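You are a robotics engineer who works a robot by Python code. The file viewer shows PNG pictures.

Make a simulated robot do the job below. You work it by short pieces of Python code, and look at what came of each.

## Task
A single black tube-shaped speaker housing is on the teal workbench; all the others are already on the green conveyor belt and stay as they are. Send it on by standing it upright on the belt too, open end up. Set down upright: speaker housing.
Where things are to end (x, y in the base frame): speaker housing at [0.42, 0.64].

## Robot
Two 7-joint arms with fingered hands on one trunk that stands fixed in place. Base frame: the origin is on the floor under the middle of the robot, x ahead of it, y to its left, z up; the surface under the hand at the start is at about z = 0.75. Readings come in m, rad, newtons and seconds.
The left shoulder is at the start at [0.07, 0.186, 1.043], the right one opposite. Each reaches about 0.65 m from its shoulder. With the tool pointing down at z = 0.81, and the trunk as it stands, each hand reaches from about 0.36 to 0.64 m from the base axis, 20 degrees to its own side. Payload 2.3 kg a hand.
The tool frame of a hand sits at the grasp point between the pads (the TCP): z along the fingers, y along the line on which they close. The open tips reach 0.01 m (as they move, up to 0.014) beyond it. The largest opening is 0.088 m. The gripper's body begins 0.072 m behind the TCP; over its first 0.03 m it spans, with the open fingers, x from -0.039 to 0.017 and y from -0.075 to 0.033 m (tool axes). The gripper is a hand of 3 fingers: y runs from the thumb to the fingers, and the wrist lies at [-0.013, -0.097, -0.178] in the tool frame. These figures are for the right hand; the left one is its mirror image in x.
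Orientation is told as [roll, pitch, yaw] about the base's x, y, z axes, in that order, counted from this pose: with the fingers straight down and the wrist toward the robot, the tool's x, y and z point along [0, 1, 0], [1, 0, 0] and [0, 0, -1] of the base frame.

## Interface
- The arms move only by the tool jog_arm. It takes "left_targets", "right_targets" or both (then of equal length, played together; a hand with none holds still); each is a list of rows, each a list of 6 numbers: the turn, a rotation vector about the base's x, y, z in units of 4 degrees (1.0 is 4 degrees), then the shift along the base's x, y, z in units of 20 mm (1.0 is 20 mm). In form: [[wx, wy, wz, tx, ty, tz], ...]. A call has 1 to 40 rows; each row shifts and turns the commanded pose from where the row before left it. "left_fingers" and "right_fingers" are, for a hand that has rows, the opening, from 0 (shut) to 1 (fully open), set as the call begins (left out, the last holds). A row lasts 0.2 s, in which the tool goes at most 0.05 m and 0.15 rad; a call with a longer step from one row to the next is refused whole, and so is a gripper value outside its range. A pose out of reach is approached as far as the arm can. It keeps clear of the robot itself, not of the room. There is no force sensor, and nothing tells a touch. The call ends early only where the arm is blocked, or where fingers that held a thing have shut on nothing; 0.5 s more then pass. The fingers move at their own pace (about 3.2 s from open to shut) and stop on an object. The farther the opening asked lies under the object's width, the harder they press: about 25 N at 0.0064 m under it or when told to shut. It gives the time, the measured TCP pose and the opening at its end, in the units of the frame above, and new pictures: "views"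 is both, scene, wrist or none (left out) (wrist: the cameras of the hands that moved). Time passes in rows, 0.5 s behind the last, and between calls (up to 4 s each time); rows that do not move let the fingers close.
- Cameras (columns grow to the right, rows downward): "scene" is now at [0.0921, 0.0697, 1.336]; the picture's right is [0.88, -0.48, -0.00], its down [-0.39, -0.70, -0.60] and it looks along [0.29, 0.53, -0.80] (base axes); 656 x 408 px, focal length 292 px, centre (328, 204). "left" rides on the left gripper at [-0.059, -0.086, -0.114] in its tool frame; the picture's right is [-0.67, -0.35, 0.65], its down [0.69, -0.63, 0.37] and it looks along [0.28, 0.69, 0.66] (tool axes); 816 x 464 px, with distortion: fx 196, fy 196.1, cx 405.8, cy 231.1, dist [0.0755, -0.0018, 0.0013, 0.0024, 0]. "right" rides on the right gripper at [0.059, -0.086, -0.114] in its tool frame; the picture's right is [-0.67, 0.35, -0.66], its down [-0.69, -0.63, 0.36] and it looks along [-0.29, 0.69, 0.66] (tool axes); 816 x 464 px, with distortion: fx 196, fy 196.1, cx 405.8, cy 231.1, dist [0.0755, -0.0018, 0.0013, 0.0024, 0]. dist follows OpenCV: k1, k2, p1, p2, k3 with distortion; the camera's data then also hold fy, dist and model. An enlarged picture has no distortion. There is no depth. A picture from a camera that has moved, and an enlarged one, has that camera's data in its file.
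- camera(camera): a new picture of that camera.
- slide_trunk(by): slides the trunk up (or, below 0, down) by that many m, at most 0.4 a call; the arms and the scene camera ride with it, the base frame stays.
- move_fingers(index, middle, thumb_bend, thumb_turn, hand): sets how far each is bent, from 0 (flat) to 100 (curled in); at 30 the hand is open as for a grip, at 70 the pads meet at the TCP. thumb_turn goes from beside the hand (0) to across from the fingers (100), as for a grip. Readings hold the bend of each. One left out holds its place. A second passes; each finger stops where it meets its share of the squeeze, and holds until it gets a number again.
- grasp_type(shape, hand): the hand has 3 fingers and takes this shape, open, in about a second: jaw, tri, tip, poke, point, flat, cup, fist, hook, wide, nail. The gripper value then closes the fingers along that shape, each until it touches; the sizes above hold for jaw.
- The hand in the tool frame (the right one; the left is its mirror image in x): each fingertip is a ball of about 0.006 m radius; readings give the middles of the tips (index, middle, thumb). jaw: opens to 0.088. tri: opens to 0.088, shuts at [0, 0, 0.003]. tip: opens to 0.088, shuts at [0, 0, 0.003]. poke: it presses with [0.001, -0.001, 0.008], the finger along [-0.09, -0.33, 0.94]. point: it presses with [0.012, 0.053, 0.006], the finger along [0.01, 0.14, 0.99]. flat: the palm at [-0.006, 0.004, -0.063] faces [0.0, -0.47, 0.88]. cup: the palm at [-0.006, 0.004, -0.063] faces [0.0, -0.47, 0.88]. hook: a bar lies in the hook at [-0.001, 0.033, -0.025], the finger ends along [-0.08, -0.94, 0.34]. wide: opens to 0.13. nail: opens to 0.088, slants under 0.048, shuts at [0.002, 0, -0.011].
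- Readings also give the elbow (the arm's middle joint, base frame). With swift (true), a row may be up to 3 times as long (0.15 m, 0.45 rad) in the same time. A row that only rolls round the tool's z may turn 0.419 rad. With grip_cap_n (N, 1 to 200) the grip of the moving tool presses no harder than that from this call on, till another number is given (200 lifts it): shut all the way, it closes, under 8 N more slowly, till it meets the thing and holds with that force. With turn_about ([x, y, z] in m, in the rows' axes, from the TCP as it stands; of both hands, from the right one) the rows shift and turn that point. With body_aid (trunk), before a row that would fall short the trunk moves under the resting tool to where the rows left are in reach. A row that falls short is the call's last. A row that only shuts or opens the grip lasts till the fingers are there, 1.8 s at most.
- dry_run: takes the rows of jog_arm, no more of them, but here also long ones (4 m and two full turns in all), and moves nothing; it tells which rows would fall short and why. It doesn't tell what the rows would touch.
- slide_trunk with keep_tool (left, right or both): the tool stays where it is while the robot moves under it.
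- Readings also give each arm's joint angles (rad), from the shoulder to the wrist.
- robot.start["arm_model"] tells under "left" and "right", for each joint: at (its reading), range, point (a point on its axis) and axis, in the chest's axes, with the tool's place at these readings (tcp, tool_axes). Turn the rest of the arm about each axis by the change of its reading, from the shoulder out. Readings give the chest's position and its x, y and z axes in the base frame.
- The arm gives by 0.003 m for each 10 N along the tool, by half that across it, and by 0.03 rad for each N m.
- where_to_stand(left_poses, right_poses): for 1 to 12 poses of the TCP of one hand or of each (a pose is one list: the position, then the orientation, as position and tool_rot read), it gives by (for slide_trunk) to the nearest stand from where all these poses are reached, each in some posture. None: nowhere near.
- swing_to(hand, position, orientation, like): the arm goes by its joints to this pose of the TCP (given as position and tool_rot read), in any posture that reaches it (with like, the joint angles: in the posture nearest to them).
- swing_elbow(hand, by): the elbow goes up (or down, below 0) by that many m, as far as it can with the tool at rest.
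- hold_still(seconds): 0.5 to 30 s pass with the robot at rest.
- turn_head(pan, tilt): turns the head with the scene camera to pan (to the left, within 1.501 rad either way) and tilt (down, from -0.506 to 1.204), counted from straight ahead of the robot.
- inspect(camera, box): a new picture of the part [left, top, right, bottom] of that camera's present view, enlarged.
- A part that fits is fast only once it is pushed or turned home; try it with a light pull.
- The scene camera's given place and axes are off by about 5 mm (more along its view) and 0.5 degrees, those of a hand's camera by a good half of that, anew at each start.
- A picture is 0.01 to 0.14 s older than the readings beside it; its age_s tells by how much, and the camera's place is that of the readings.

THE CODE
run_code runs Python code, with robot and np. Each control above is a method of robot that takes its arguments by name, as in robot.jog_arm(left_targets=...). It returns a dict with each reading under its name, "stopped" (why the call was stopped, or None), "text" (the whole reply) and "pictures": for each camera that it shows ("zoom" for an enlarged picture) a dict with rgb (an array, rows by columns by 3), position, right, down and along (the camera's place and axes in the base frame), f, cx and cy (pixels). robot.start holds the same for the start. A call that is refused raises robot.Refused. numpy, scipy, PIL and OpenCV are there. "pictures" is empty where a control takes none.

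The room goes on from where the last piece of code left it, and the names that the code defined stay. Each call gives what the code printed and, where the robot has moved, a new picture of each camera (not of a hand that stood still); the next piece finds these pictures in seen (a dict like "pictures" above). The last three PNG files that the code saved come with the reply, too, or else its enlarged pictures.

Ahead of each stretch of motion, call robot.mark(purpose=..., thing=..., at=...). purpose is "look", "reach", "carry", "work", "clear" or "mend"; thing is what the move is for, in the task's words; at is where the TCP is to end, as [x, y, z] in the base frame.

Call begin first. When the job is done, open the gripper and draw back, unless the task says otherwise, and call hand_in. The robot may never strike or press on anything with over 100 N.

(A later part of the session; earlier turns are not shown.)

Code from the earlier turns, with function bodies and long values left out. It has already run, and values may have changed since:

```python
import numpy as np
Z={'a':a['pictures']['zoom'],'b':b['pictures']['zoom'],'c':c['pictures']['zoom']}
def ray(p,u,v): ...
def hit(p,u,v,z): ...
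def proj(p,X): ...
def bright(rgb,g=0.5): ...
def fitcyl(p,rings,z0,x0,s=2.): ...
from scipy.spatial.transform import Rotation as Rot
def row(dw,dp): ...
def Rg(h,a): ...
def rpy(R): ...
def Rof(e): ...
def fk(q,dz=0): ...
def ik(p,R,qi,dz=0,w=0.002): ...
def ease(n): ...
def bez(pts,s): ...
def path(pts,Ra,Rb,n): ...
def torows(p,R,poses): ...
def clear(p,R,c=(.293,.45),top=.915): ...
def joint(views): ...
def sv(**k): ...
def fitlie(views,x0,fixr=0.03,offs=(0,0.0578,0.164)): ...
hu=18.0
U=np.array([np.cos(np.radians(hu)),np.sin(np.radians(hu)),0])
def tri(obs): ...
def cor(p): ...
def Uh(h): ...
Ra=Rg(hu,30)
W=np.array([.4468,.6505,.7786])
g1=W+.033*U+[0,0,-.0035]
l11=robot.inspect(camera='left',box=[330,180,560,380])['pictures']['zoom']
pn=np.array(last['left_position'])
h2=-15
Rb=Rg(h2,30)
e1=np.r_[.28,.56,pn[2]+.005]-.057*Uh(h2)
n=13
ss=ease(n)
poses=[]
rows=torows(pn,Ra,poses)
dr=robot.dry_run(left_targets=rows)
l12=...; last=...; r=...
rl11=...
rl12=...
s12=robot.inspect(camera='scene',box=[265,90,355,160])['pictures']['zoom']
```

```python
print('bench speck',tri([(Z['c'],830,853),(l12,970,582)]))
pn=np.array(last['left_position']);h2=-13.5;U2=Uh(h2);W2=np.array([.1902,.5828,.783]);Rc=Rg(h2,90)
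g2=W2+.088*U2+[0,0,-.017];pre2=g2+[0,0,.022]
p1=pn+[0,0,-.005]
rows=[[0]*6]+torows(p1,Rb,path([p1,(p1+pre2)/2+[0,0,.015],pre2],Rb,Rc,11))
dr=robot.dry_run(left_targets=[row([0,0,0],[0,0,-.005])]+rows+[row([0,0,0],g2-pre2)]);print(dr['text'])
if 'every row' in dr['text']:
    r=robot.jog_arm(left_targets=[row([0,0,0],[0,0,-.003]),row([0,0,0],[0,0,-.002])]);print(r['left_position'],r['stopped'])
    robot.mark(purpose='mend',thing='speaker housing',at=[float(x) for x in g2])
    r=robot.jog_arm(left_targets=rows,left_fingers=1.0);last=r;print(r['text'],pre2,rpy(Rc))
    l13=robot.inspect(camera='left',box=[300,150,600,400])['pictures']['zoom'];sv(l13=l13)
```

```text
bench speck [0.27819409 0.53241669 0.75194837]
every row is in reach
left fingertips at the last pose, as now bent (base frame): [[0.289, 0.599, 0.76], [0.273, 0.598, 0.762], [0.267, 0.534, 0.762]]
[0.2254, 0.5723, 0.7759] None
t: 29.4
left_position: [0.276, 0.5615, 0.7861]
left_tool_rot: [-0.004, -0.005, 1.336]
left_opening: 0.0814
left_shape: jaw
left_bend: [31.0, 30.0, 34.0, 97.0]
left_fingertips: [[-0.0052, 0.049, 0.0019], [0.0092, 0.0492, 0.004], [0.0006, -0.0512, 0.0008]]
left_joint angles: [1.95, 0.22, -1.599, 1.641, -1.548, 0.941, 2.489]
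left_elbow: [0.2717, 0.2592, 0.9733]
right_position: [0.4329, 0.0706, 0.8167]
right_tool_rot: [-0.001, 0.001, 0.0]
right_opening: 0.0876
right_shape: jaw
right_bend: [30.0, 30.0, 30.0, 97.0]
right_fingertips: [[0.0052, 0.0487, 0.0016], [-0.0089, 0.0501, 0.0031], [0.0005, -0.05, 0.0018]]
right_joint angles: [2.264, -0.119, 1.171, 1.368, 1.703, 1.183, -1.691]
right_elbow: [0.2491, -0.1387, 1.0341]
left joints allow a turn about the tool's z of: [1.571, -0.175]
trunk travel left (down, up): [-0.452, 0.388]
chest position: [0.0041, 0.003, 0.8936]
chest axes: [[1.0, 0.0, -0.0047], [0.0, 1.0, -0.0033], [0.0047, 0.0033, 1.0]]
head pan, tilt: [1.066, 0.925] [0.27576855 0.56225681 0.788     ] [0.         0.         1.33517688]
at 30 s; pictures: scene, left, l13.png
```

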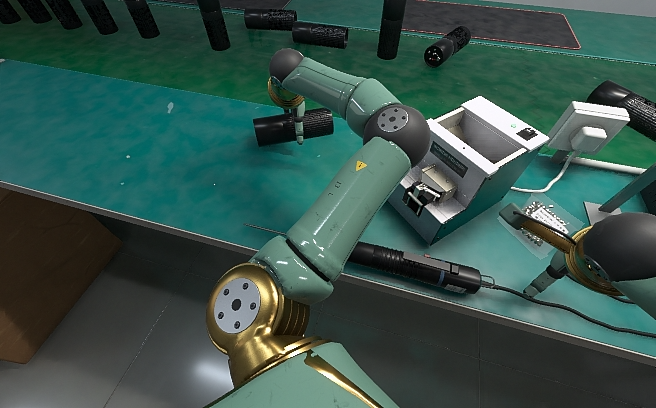

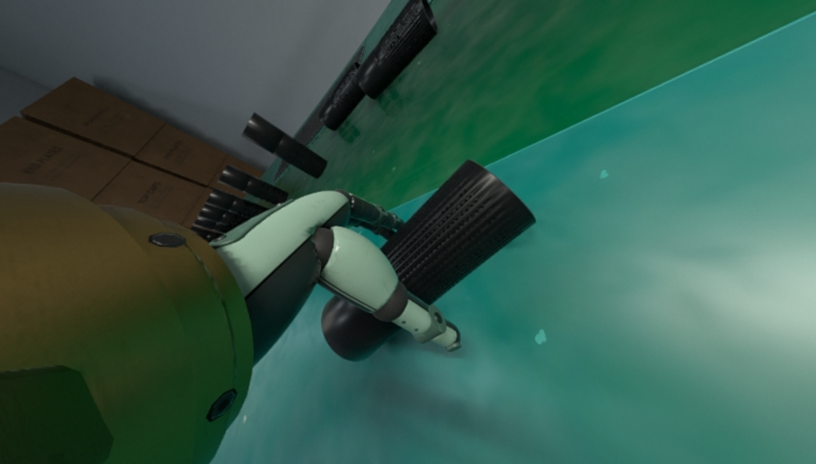

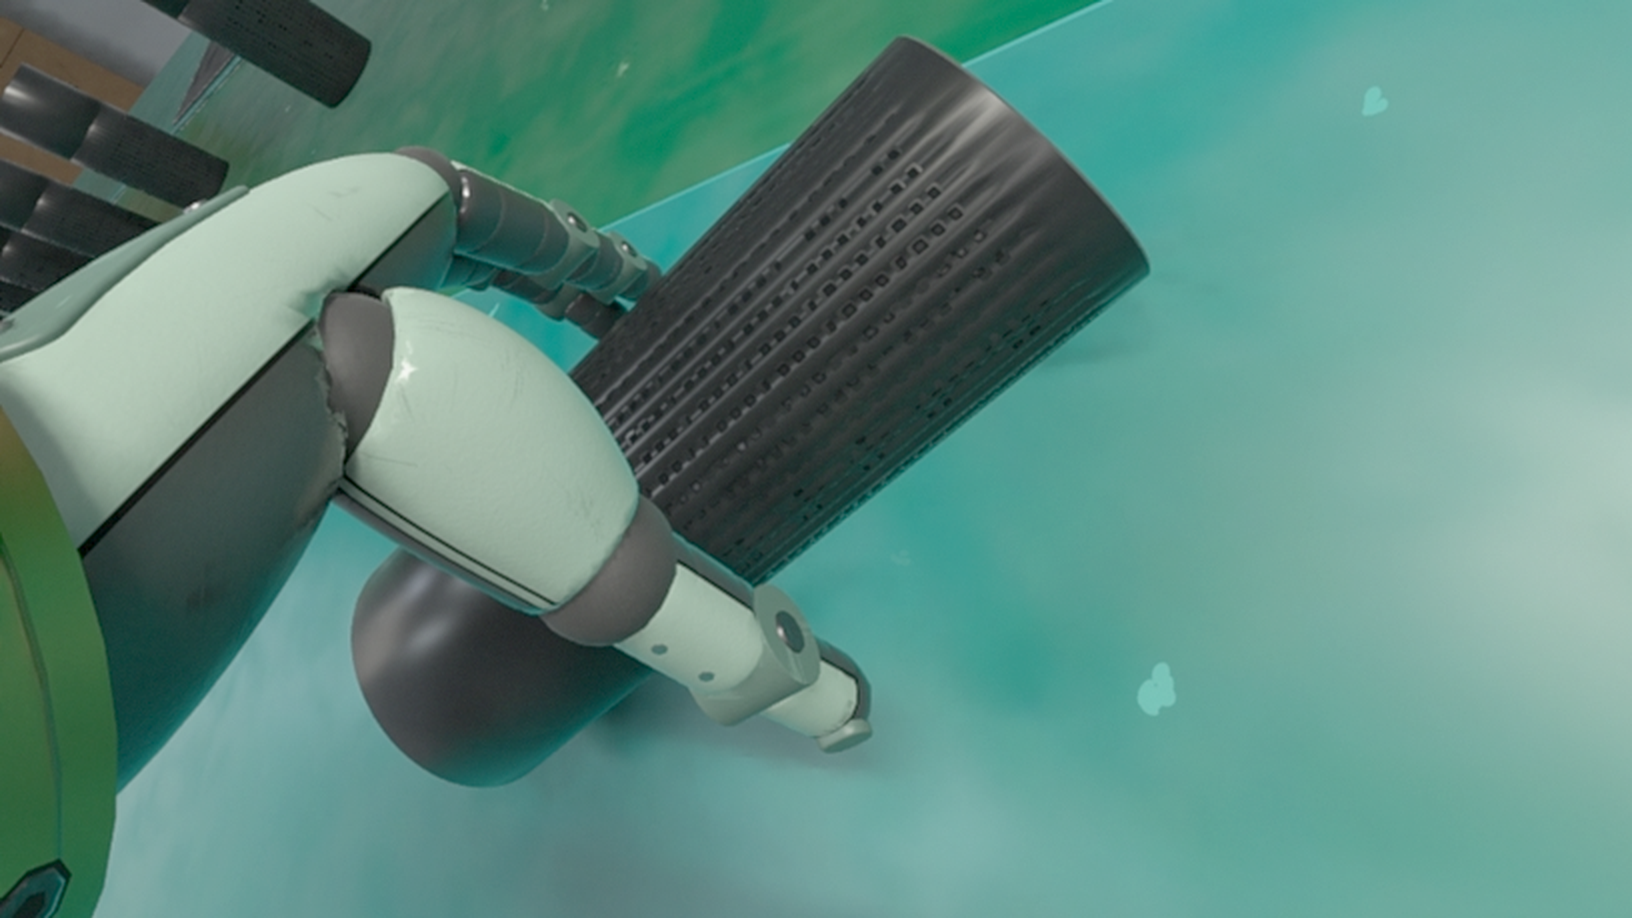

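```python
rl13=[[(362,590),(351,635),(365,695),(400,750),(450,781),(490,786)],[],[(905,36),(950,58),(1020,115),(1090,185),(1135,238),(1150,265)]]
x,e=fitlie([(l13,rl13)],[.19,.583,.783,-.235,0]);print(x,e)
pn=np.array(last['left_position']);Rn=Rof(last['left_tool_rot'])
print('s',(pn-x[:3])@Uh(np.degrees(x[3])),'lateral',(x[:3]-pn)@Uh(np.degrees(x[3])+90))
print('bench',tri([(l12,1208,755),(l13,1157,690)]),tri([(l12,1272,452),(l13,1374,102)]),tri([(Z['c'],830,853),(l12,970,582),(l13,902,558)]))
s13=robot.inspect(camera='scene',box=[245,85,345,160])['pictures']['zoom'];sv(s13=s13)
```

```text
[ 0.1932  0.5869  0.7802 -0.2421 -0.0034] 0.67
s 0.08647471980219 lateral 0.004808620917969108
bench [0.29202299 0.48758784 0.75111247] [0.39136308 0.51620225 0.75177419] [0.27867797 0.5322684  0.75121307]
at 32 s; pictures: s13.png
```

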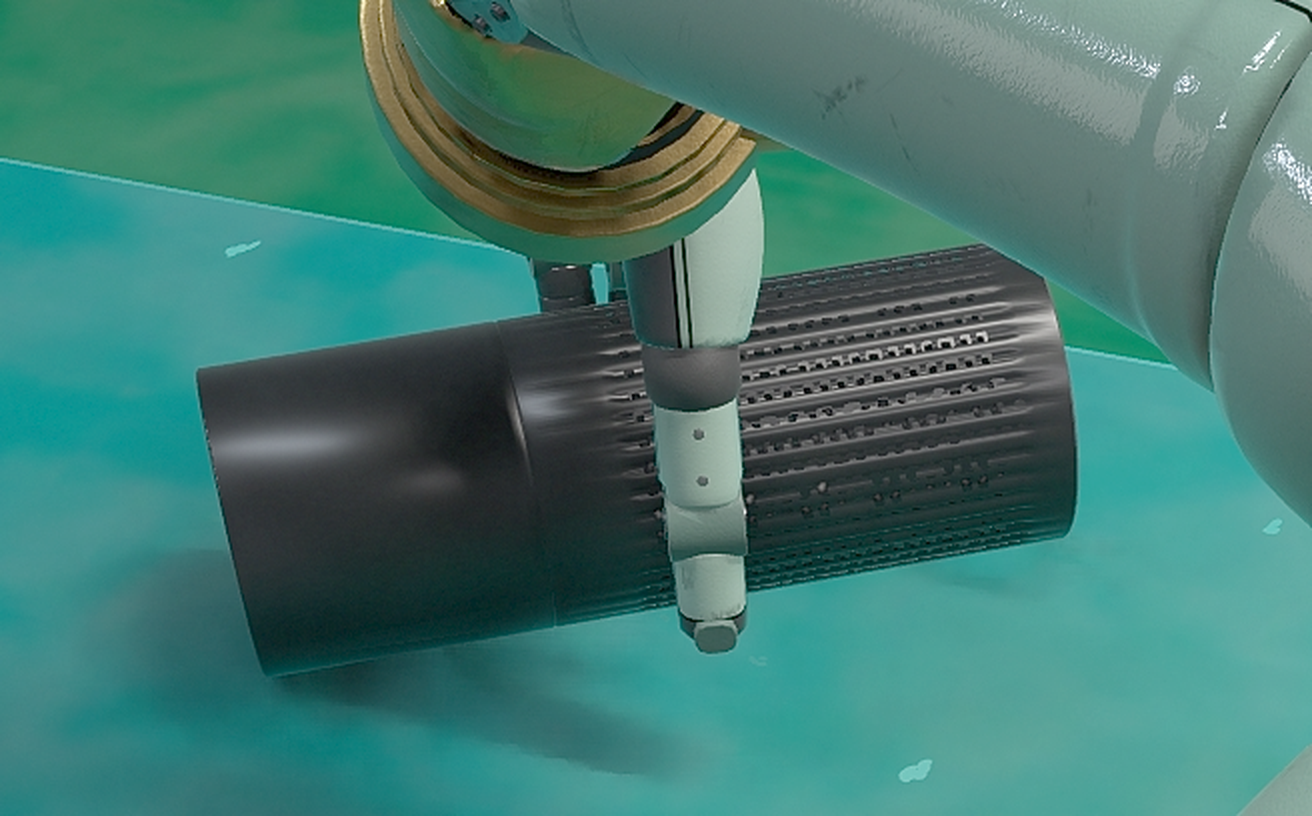

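```python
g2=pn+.0035*Rc[:,1];g2[2]=.7655
robot.mark(purpose='mend',thing='speaker housing',at=[float(x) for x in g2])
r=robot.jog_arm(left_targets=torows(pn,Rc,path([pn,g2],Rc,Rc,4)));last=r;print(r['left_position'],r['stopped'],g2)
if r['stopped'] is None:
    r=robot.jog_arm(left_targets=[[0]*6]*4,left_fingers=0.0,grip_cap_n=20);last=r;print(r['text'])
l14=robot.inspect(camera='left',box=[300,150,600,400])['pictures']['zoom']
s14=robot.inspect(camera='scene',box=[245,85,345,160])['pictures']['zoom'];sv(l14=l14,s14=s14)
```

```text
[0.2764, 0.5659, 0.7661] None [0.27681706 0.56490329 0.7655    ]
t: 35.5
left_position: [0.2764, 0.5659, 0.7662]
left_tool_rot: [-0.005, -0.001, 1.337]
left_opening: 0.0431
left_shape: jaw
left_bend: [49.0, 49.0, 53.0, 100.0]
left_fingertips: [[-0.0048, 0.0285, 0.003], [0.0091, 0.0293, 0.0033], [-0.0004, -0.0274, 0.0022]]
left_joint angles: [1.915, 0.239, -1.546, 1.646, -1.494, 0.902, 2.457]
left_elbow: [0.2728, 0.2643, 0.9626]
right_position: [0.433, 0.0706, 0.8166]
right_tool_rot: [-0.001, 0.001, 0.0]
right_opening: 0.0876
right_shape: jaw
right_bend: [30.0, 30.0, 30.0, 97.0]
right_fingertips: [[0.0052, 0.0487, 0.0016], [-0.0089, 0.0501, 0.0031], [0.0005, -0.05, 0.0018]]
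right_joint angles: [2.265, -0.117, 1.171, 1.368, 1.703, 1.183, -1.689]
right_elbow: [0.2491, -0.1387, 1.0341]
left joints allow a turn about the tool's z of: [1.571, -0.175]
trunk travel left (down, up): [-0.452, 0.388]
chest position: [0.0042, 0.0033, 0.8936]
chest axes: [[1.0, 0.0, -0.0048], [0.0, 1.0, -0.0037], [0.0048, 0.0037, 1.0]]
head pan, tilt: [1.066, 0.925]
at 36 s; pictures: scene, left, l14.png, s14.png
```

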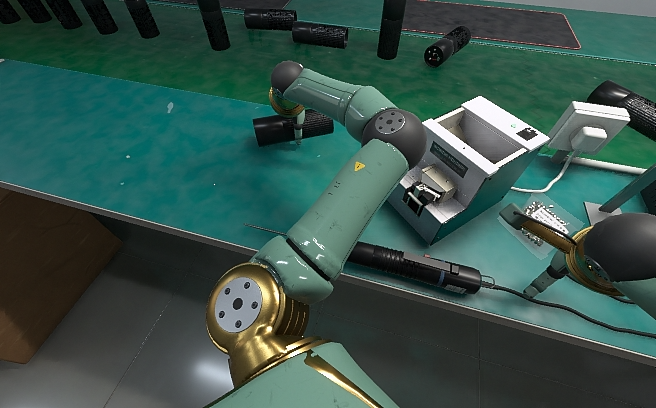

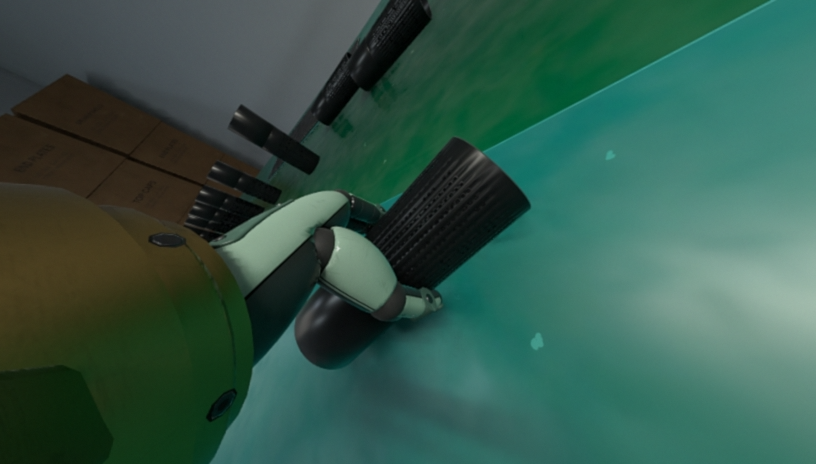

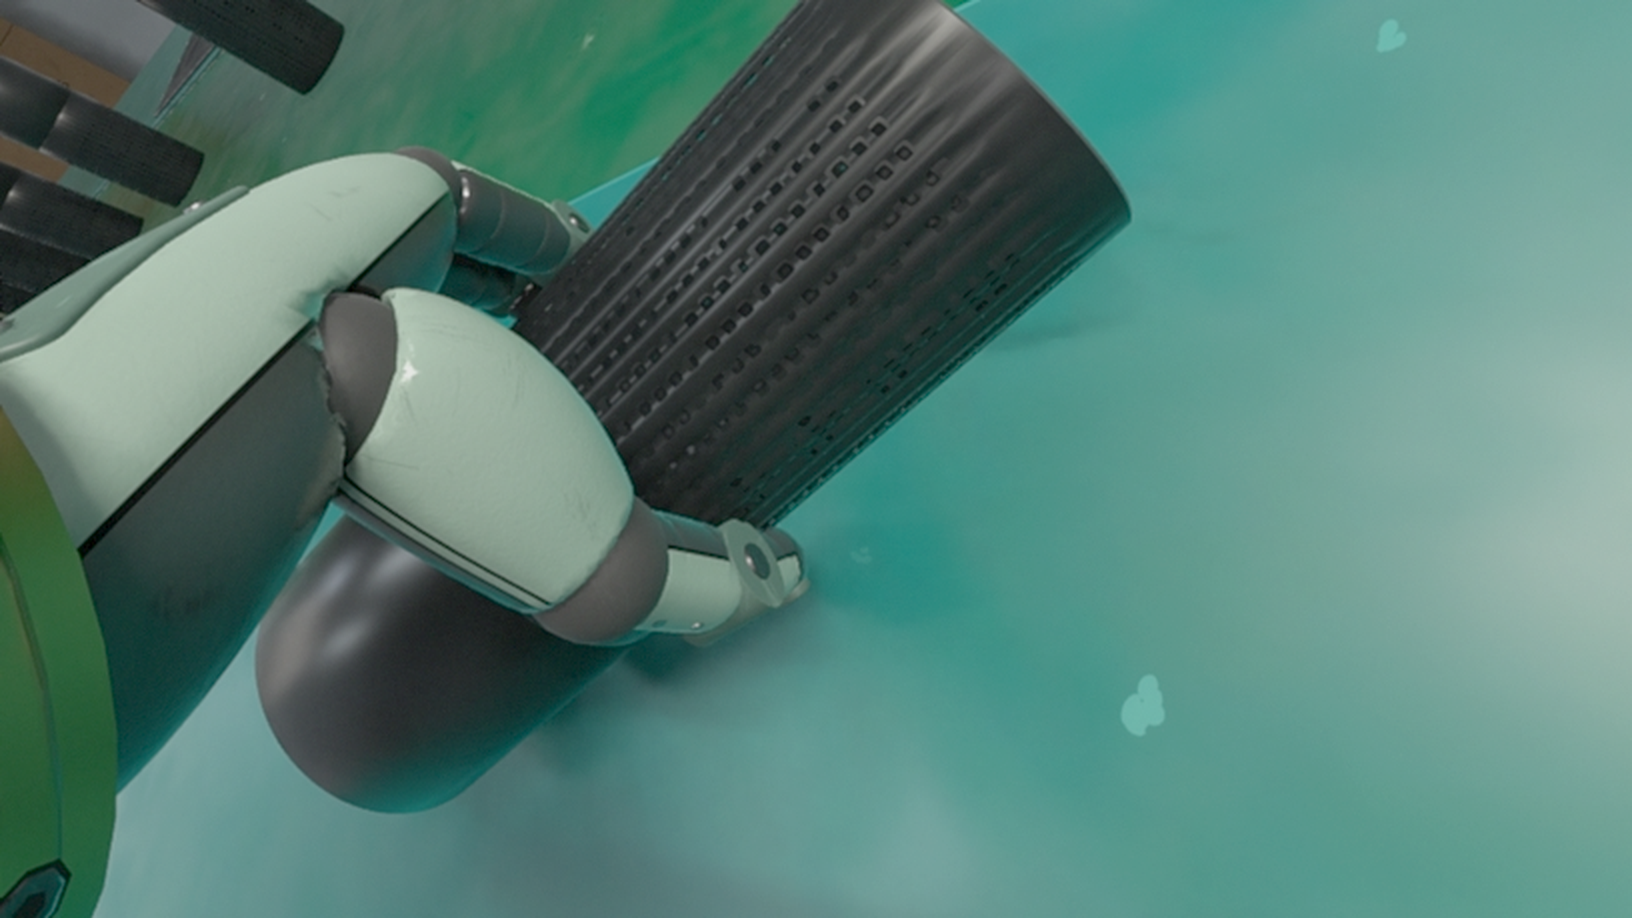

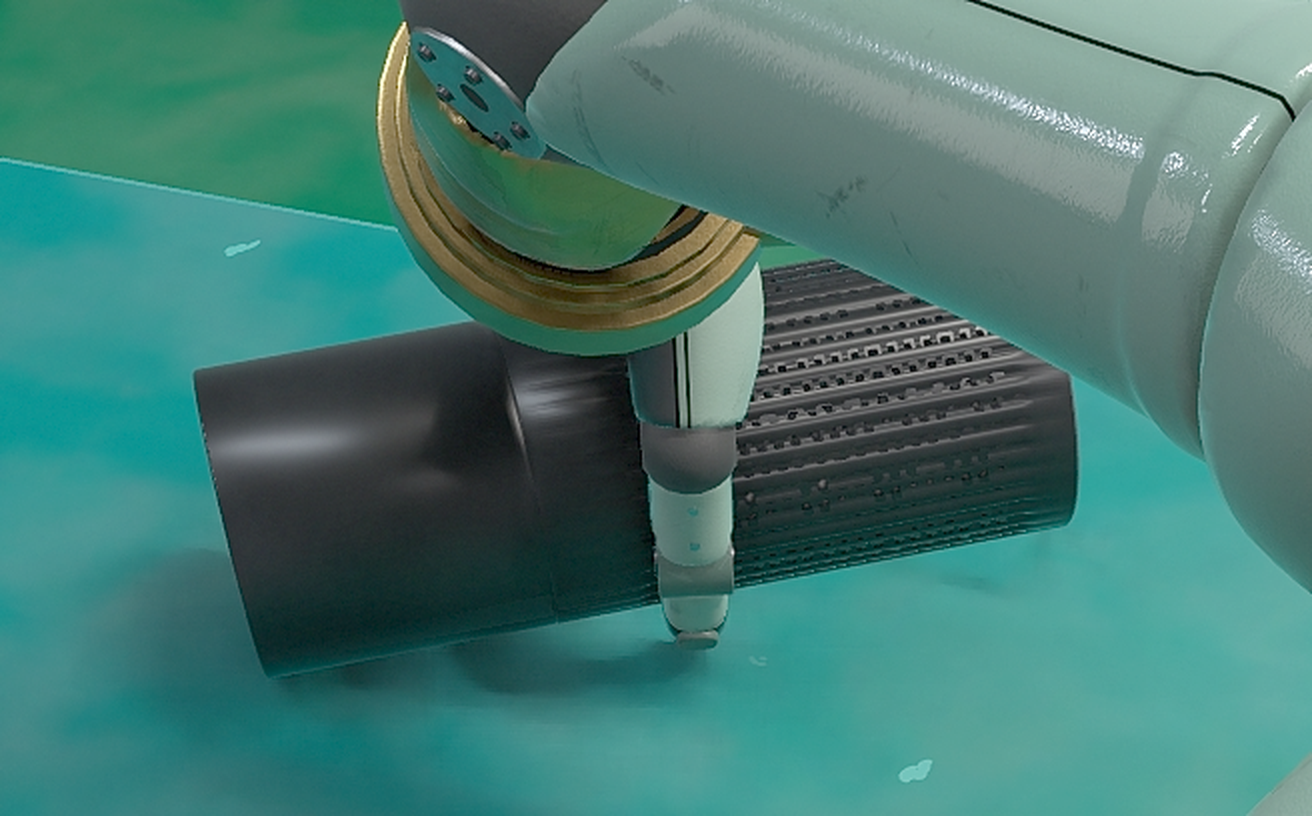

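```python
pn=np.array(last['left_position']);h3=10;Rd=Rg(h3,0)
t2=np.array([.42,.64,.749+.087])+.016*Uh(h3);H2=t2+[0,0,.015]
n=18;poses=[]
for i,s in enumerate(ease(n)):
    t=(i+1)/n;a=90*(1-s);ar=np.radians(a)
    p=pn+(H2-pn)*s
    low=np.interp(t,[0,.06,.12,.25,.75,1],[pn[2]-.014,.760,.768,.777,.777,.764])
    p[2]=low+.087*np.cos(ar)+.014*np.sin(ar)
    poses.append((p,Rg(h2+(h3-h2)*s,a)))
rows=torows(pn,Rc,poses)
print(np.radians(4)*np.linalg.norm(np.array(rows)[:,:3],axis=1).max())
q=np.array(last['left_joint angles'])
for i,(p,Rr) in enumerate(poses):
    q,e=ik(p,Rr,q,-.15)
    if i%4==1: print(q.round(2),fk(q,-.15)[2][[3,5]].round(3).tolist())
dr=robot.dry_run(left_targets=rows+[row([0,0,0],[0,0,-.02]),row([0,0,0],-.1*Uh(h3))]);print(dr['text'])
if 'every row' in dr['text']:
    robot.mark(purpose='carry',thing='speaker housing',at=[float(x) for x in t2])
    r=robot.jog_arm(left_targets=rows);last=r;print(r['text'],H2,rpy(Rd))
    l15=robot.inspect(camera='left',box=[270,110,600,400])['pictures']['zoom']
    s15=robot.inspect(camera='scene',box=[285,10,385,115])['pictures']['zoom'];sv(l15=l15,s15=s15)
```

```text
0.11913868388616347
[ 1.97  0.28 -1.58  1.55 -1.53  0.96  2.57] [[0.267, 0.272, 0.975], [0.237, 0.482, 0.965]]
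[ 2.11  0.37 -1.56  1.44 -1.43  0.99  2.72] [[0.246, 0.292, 0.998], [0.223, 0.502, 0.982]]
[ 2.18  0.45 -1.41  1.41 -1.07  0.89  2.72] [[0.233, 0.307, 1.003], [0.221, 0.513, 0.954]]
[ 2.08  0.52 -1.19  1.35 -0.49  0.84  2.55] [[0.239, 0.319, 0.977], [0.247, 0.515, 0.895]]
[ 1.87  0.59 -0.99  1.16 -0.04  0.84  2.39] [[0.246, 0.329, 0.934], [0.278, 0.517, 0.838]]
every row is in reach
left fingertips at the last pose, as now bent (base frame): [[0.335, 0.654, 0.836], [0.335, 0.654, 0.822], [0.344, 0.598, 0.831]]
t: 40.3
left_position: [0.4354, 0.6406, 0.8496]
left_tool_rot: [-1.571, -0.001, 1.744]
left_opening: 0.0426
left_shape: jaw
left_bend: [49.0, 49.0, 55.0, 100.0]
left_fingertips: [[-0.0048, 0.0285, 0.003], [0.0091, 0.0293, 0.0033], [-0.0004, -0.0274, 0.0022]]
left_joint angles: [1.925, 0.581, -0.981, 1.22, -0.063, 0.869, 2.351]
left_elbow: [0.2439, 0.3285, 0.9467]
right_position: [0.433, 0.0706, 0.8166]
right_tool_rot: [-0.001, 0.001, 0.0]
right_opening: 0.0876
right_shape: jaw
right_bend: [30.0, 30.0, 30.0, 97.0]
right_fingertips: [[0.0052, 0.0487, 0.0016], [-0.0089, 0.0501, 0.0031], [0.0005, -0.05, 0.0018]]
right_joint angles: [2.265, -0.113, 1.171, 1.374, 1.702, 1.182, -1.688]
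right_elbow: [0.2479, -0.1393, 1.0301]
left joints allow a turn about the tool's z of: [0.873, -0.524]
trunk travel left (down, up): [-0.452, 0.388]
chest position: [0.0042, 0.0045, 0.8942]
chest axes: [[1.0, 0.0, -0.005], [0.0, 1.0, -0.0043], [0.005, 0.0043, 1.0]]
head pan, tilt: [1.066, 0.925] [0.43575692 0.64277837 0.851     ] [-1.57079633  0.          1.74532925]
at 40 s; pictures: scene, left, l15.png, s15.png
```

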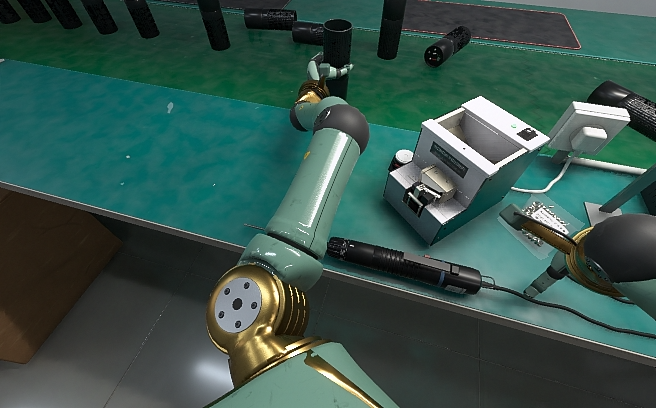

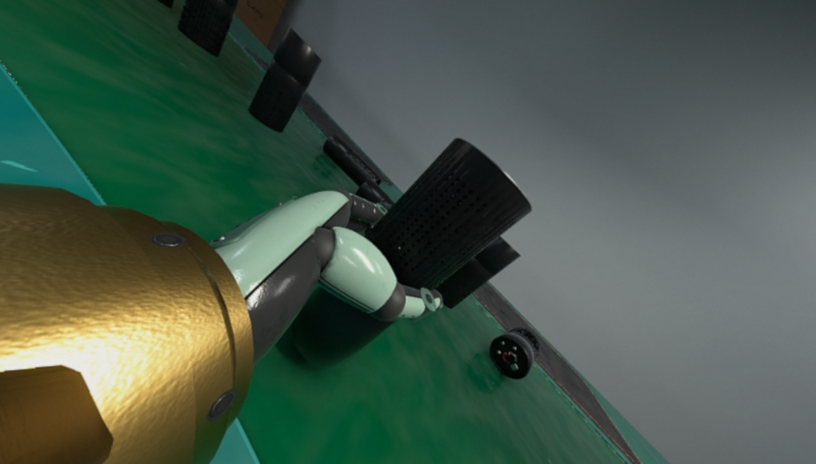

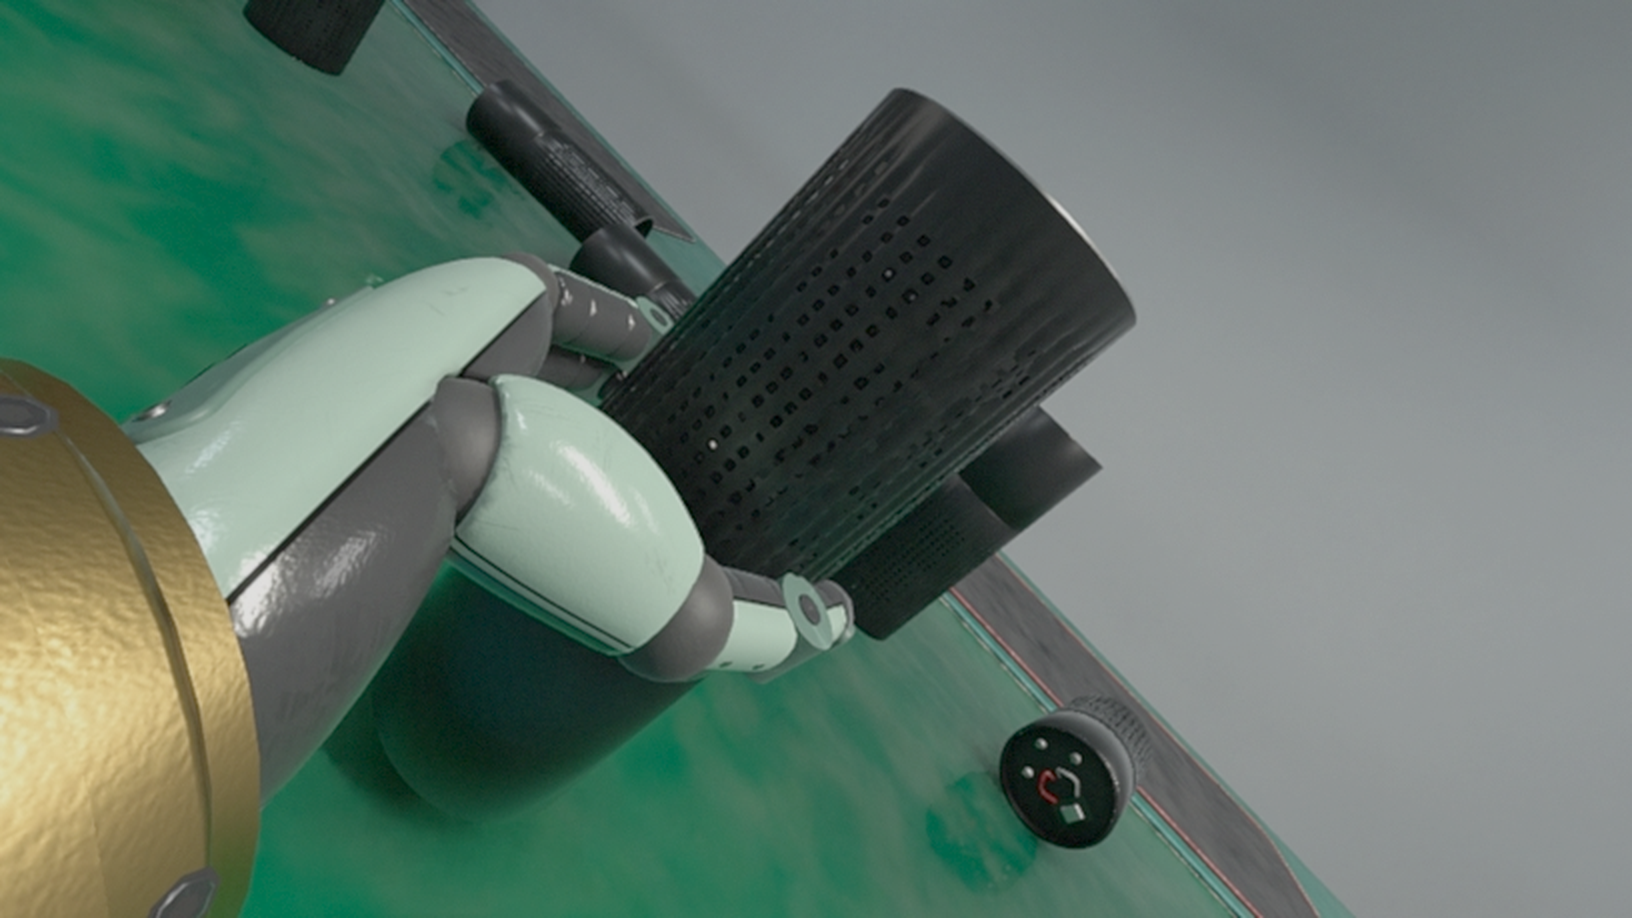

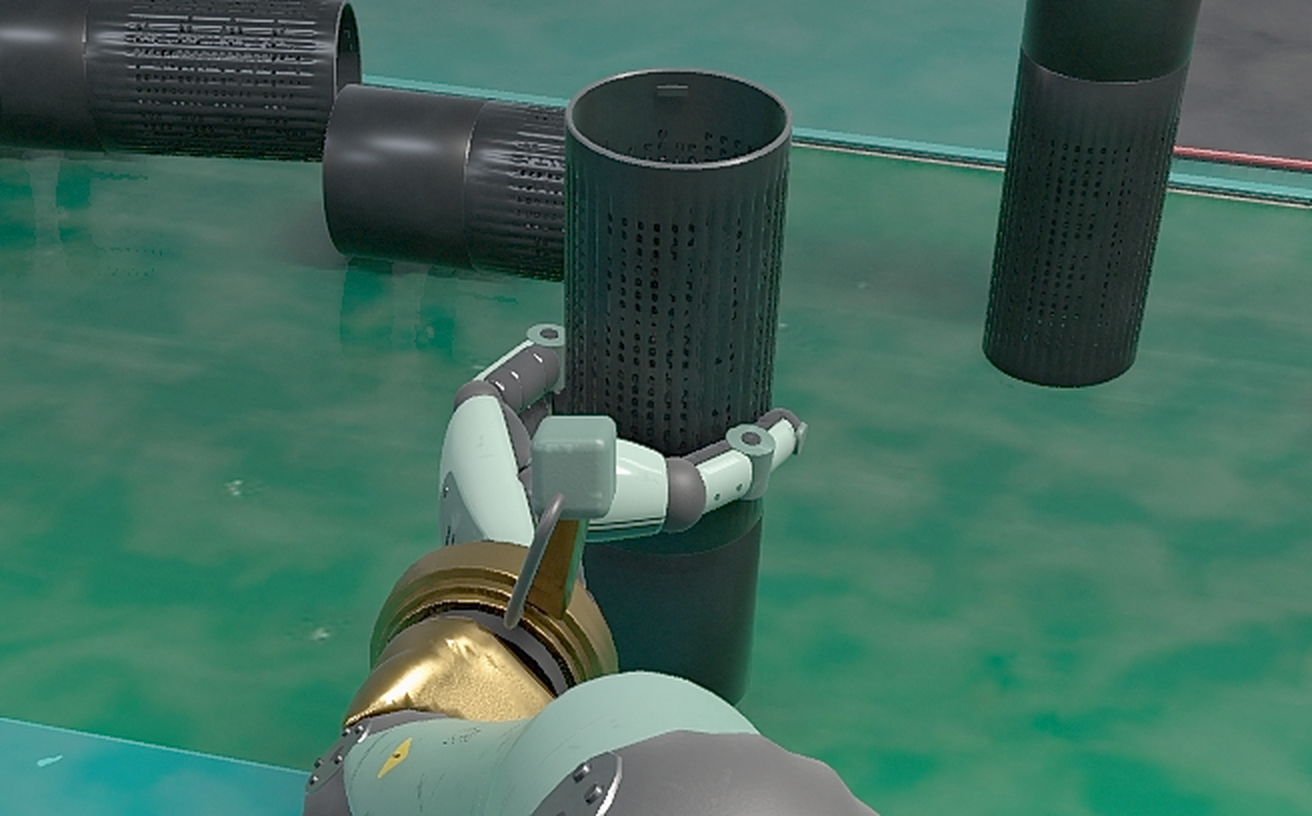

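```python
rl15=[[(374,700),(384,755),(415,793),(460,817)],[],[(900,87),(945,108),(1020,170),(1085,235),(1125,285),(1137,315)]]
def fitup(views,c0):
    best=None
    for hh in (0,1.57,3.14,-1.57):
        x,e=fitlie(views,list(c0)+[hh+.1,1.53])
        if best is None or e<best[1]: best=(x,e)
    x,e=best; return x[:3],np.array([np.cos(x[3])*np.cos(x[4]),np.sin(x[3])*np.cos(x[4]),np.sin(x[4])]).round(3),e
print(fitup([(l15,rl15)],[.42,.64,.763]))
rs15=[[(745,695)],[(610,548),(670,557),(720,548),(755,528)],[(566,118),(600,84),(675,68),(750,84),(792,122),(760,154),(680,169),(600,153)]]
print(fitup([(cor(s15),rs15)],[.42,.64,.763]))
```

```text
(array([0.417 , 0.6397, 0.7664]), array([ 0.014, -0.007,  1.   ]), np.float64(1.48))
(array([0.42  , 0.6438, 0.7653]), array([ 0.017, -0.003,  1.   ]), np.float64(1.07))
at 40 s; pictures: none, as the robot has not moved
```

```python
pn=np.array(last['left_position']);Re=Rot.from_rotvec([-.004,-.015,0]).as_matrix()@Rd
t3=pn+[.001,-.0005,-.017]
robot.mark(purpose='carry',thing='speaker housing',at=[float(x) for x in t3])
r=robot.jog_arm(left_targets=torows(pn,Rd,path([pn,t3],Rd,Re,5)));last=r;print(r['text'],t3)
l16=robot.inspect(camera='left',box=[270,110,600,400])['pictures']['zoom']
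s16=robot.inspect(camera='scene',box=[285,10,385,115])['pictures']['zoom'];sv(l16=l16,s16=s16)
```

```text
t: 41.6
left_position: [0.4366, 0.6411, 0.8334]
left_tool_rot: [-1.587, 0.004, 1.745]
left_opening: 0.0426
left_shape: jaw
left_bend: [49.0, 49.0, 55.0, 100.0]
left_fingertips: [[-0.0048, 0.0285, 0.003], [0.0091, 0.0293, 0.0033], [-0.0004, -0.0274, 0.0022]]
left_joint angles: [1.861, 0.606, -0.923, 1.183, -0.007, 0.89, 2.32]
left_elbow: [0.2432, 0.3312, 0.9282]
right_position: [0.4331, 0.0707, 0.8166]
right_tool_rot: [-0.001, 0.001, 0.0]
right_opening: 0.0876
right_shape: jaw
right_bend: [30.0, 30.0, 30.0, 97.0]
right_fingertips: [[0.0052, 0.0487, 0.0016], [-0.0089, 0.0501, 0.0031], [0.0005, -0.05, 0.0018]]
right_joint angles: [2.265, -0.113, 1.171, 1.374, 1.702, 1.182, -1.688]
right_elbow: [0.2479, -0.1393, 1.0301]
left joints allow a turn about the tool's z of: [0.698, -0.698]
trunk travel left (down, up): [-0.452, 0.388]
chest position: [0.0043, 0.0047, 0.8942]
chest axes: [[1.0, 0.0, -0.0051], [0.0, 1.0, -0.0045], [0.0051, 0.0045, 1.0]]
head pan, tilt: [1.066, 0.925] [0.4364 0.6401 0.8326]
at 42 s; pictures: scene, left, l16.png, s16.png
```

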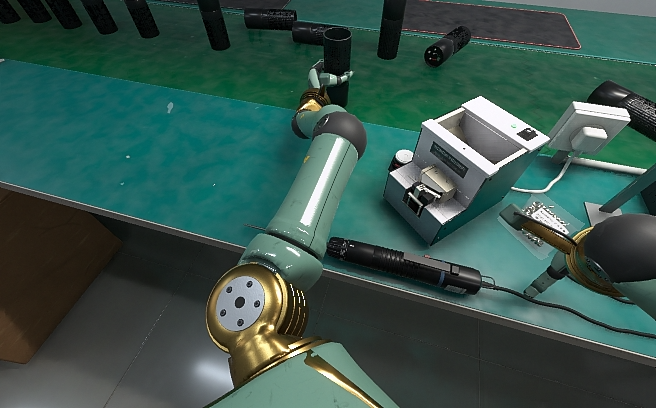

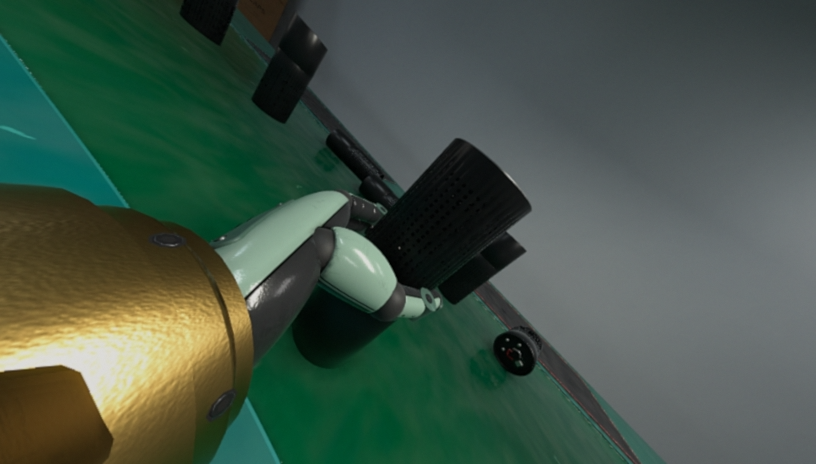

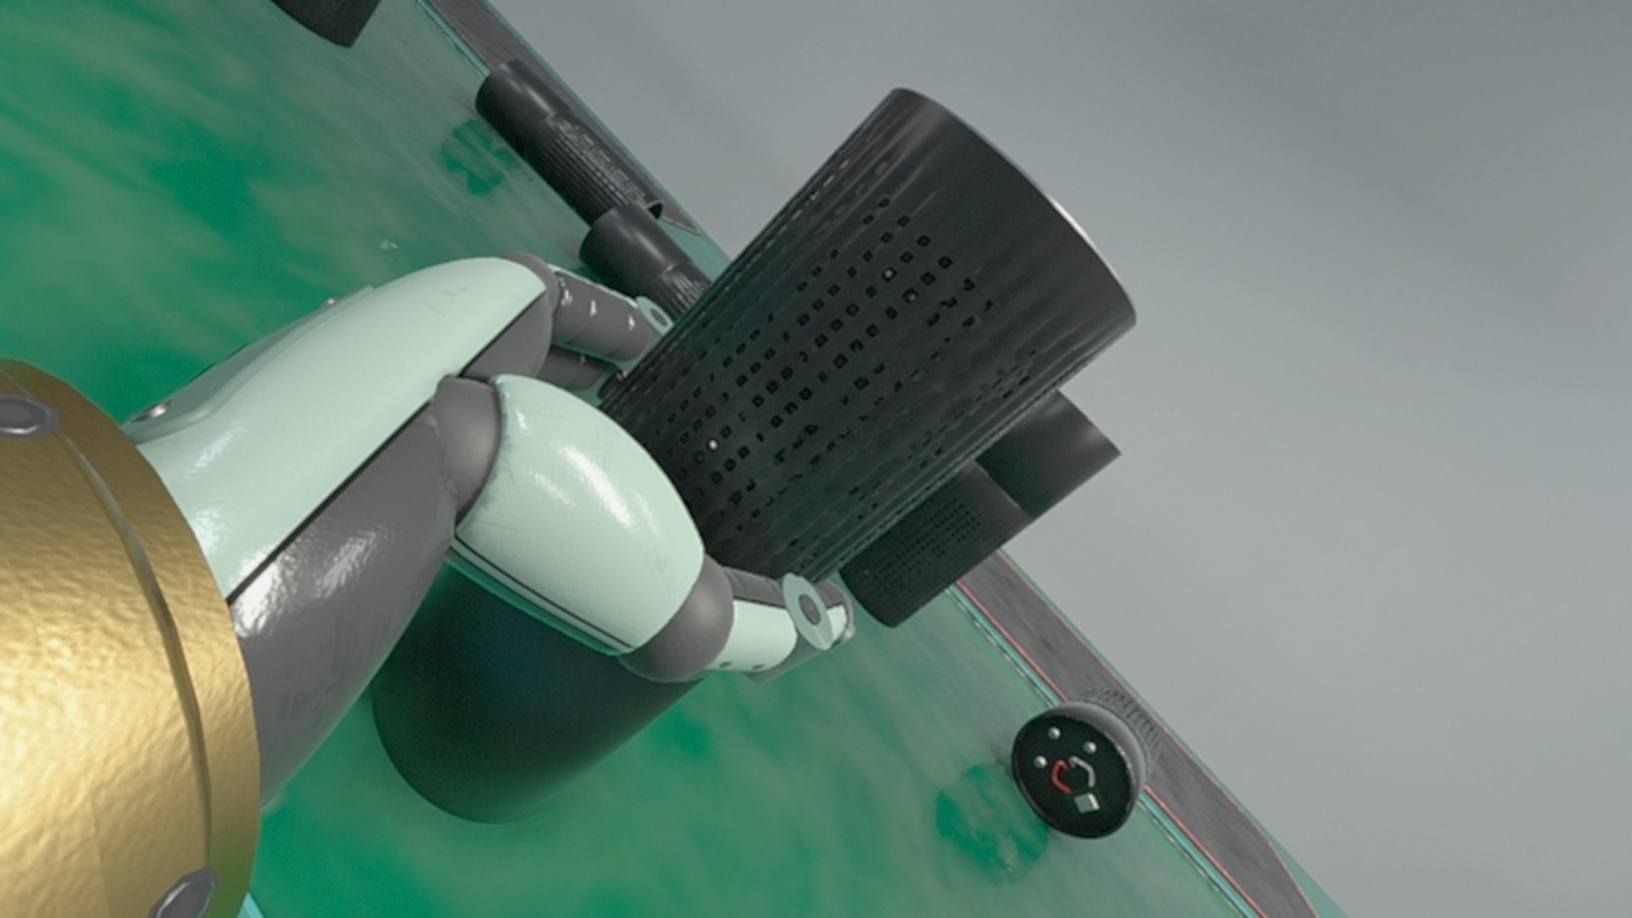

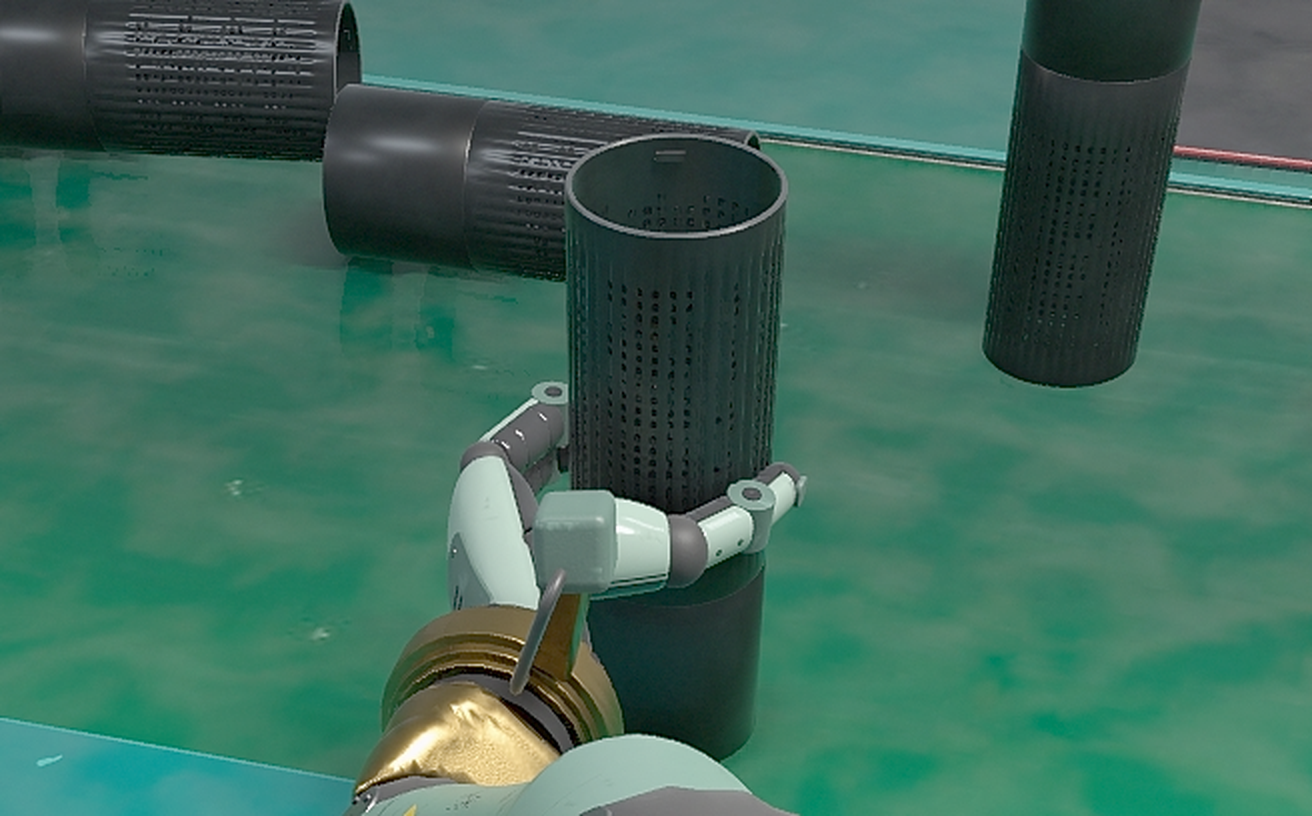

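```python
r=robot.jog_arm(left_targets=[row([0,0,0],[0,0,-.0015])]);print(r['left_position'],r['left_tool_rot'],r['stopped'])
pn=np.array(r['left_position']);out=pn-.125*Uh(h3)+[0,0,.05]
rows=torows(pn,Re,path([pn,pn-.09*Uh(h3),out],Re,Re,8))
dr=robot.dry_run(left_targets=rows);print(dr['text'])
robot.mark(purpose='clear',thing='speaker housing',at=[float(x) for x in out])
r=robot.jog_arm(left_targets=[[0]*6],left_fingers=1.0);last=r;print(r['left_opening'],r['left_fingertips'],r['stopped'])
if 'every row' in dr['text'] and r['left_opening']>0.078:
    r=robot.jog_arm(left_targets=rows);last=r;print(r['text'])
l17=robot.inspect(camera='left',box=[380,170,640,420])['pictures']['zoom']
s17=robot.inspect(camera='scene',box=[285,10,385,115])['pictures']['zoom'];sv(l17=l17,s17=s17)
```

```text
[0.4378, 0.6406, 0.8335] [-1.587, 0.004, 1.745] None
every row is in reach
left fingertips at the last pose, as now bent (base frame): [[0.311, 0.65, 0.887], [0.311, 0.649, 0.873], [0.32, 0.593, 0.883]]
0.0804 [[-0.0063, 0.0497, 0.0021], [0.0085, 0.0503, 0.0022], [0.0, -0.0506, 0.0004]] None
t: 46.3
left_position: [0.3126, 0.6186, 0.8814]
left_tool_rot: [-1.585, 0.004, 1.745]
left_opening: 0.0804
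left_shape: jaw
left_bend: [31.0, 30.0, 34.0, 97.0]
left_fingertips: [[-0.0059, 0.0499, 0.002], [0.0085, 0.0503, 0.0022], [0.0, -0.0506, 0.0004]]
left_joint angles: [2.133, 0.569, -1.293, 1.766, -0.264, 1.363, 2.512]
left_elbow: [0.2272, 0.3252, 0.9878]
right_position: [0.433, 0.0706, 0.8166]
right_tool_rot: [-0.001, 0.001, 0.0]
right_opening: 0.0876
right_shape: jaw
right_bend: [30.0, 30.0, 30.0, 97.0]
right_fingertips: [[0.0052, 0.0487, 0.0016], [-0.0089, 0.0501, 0.0031], [0.0005, -0.05, 0.0018]]
right_joint angles: [2.26, -0.117, 1.168, 1.37, 1.7, 1.18, -1.688]
right_elbow: [0.2482, -0.1384, 1.031]
left joints allow a turn about the tool's z of: [1.571, -0.524]
trunk travel left (down, up): [-0.452, 0.388]
chest position: [0.0033, 0.0031, 0.8937]
chest axes: [[1.0, 0.0, -0.0041], [0.0, 1.0, -0.0039], [0.0041, 0.0039, 1.0]]
head pan, tilt: [1.066, 0.925]
at 47 s; pictures: scene, left, l17.png, s17.png
```

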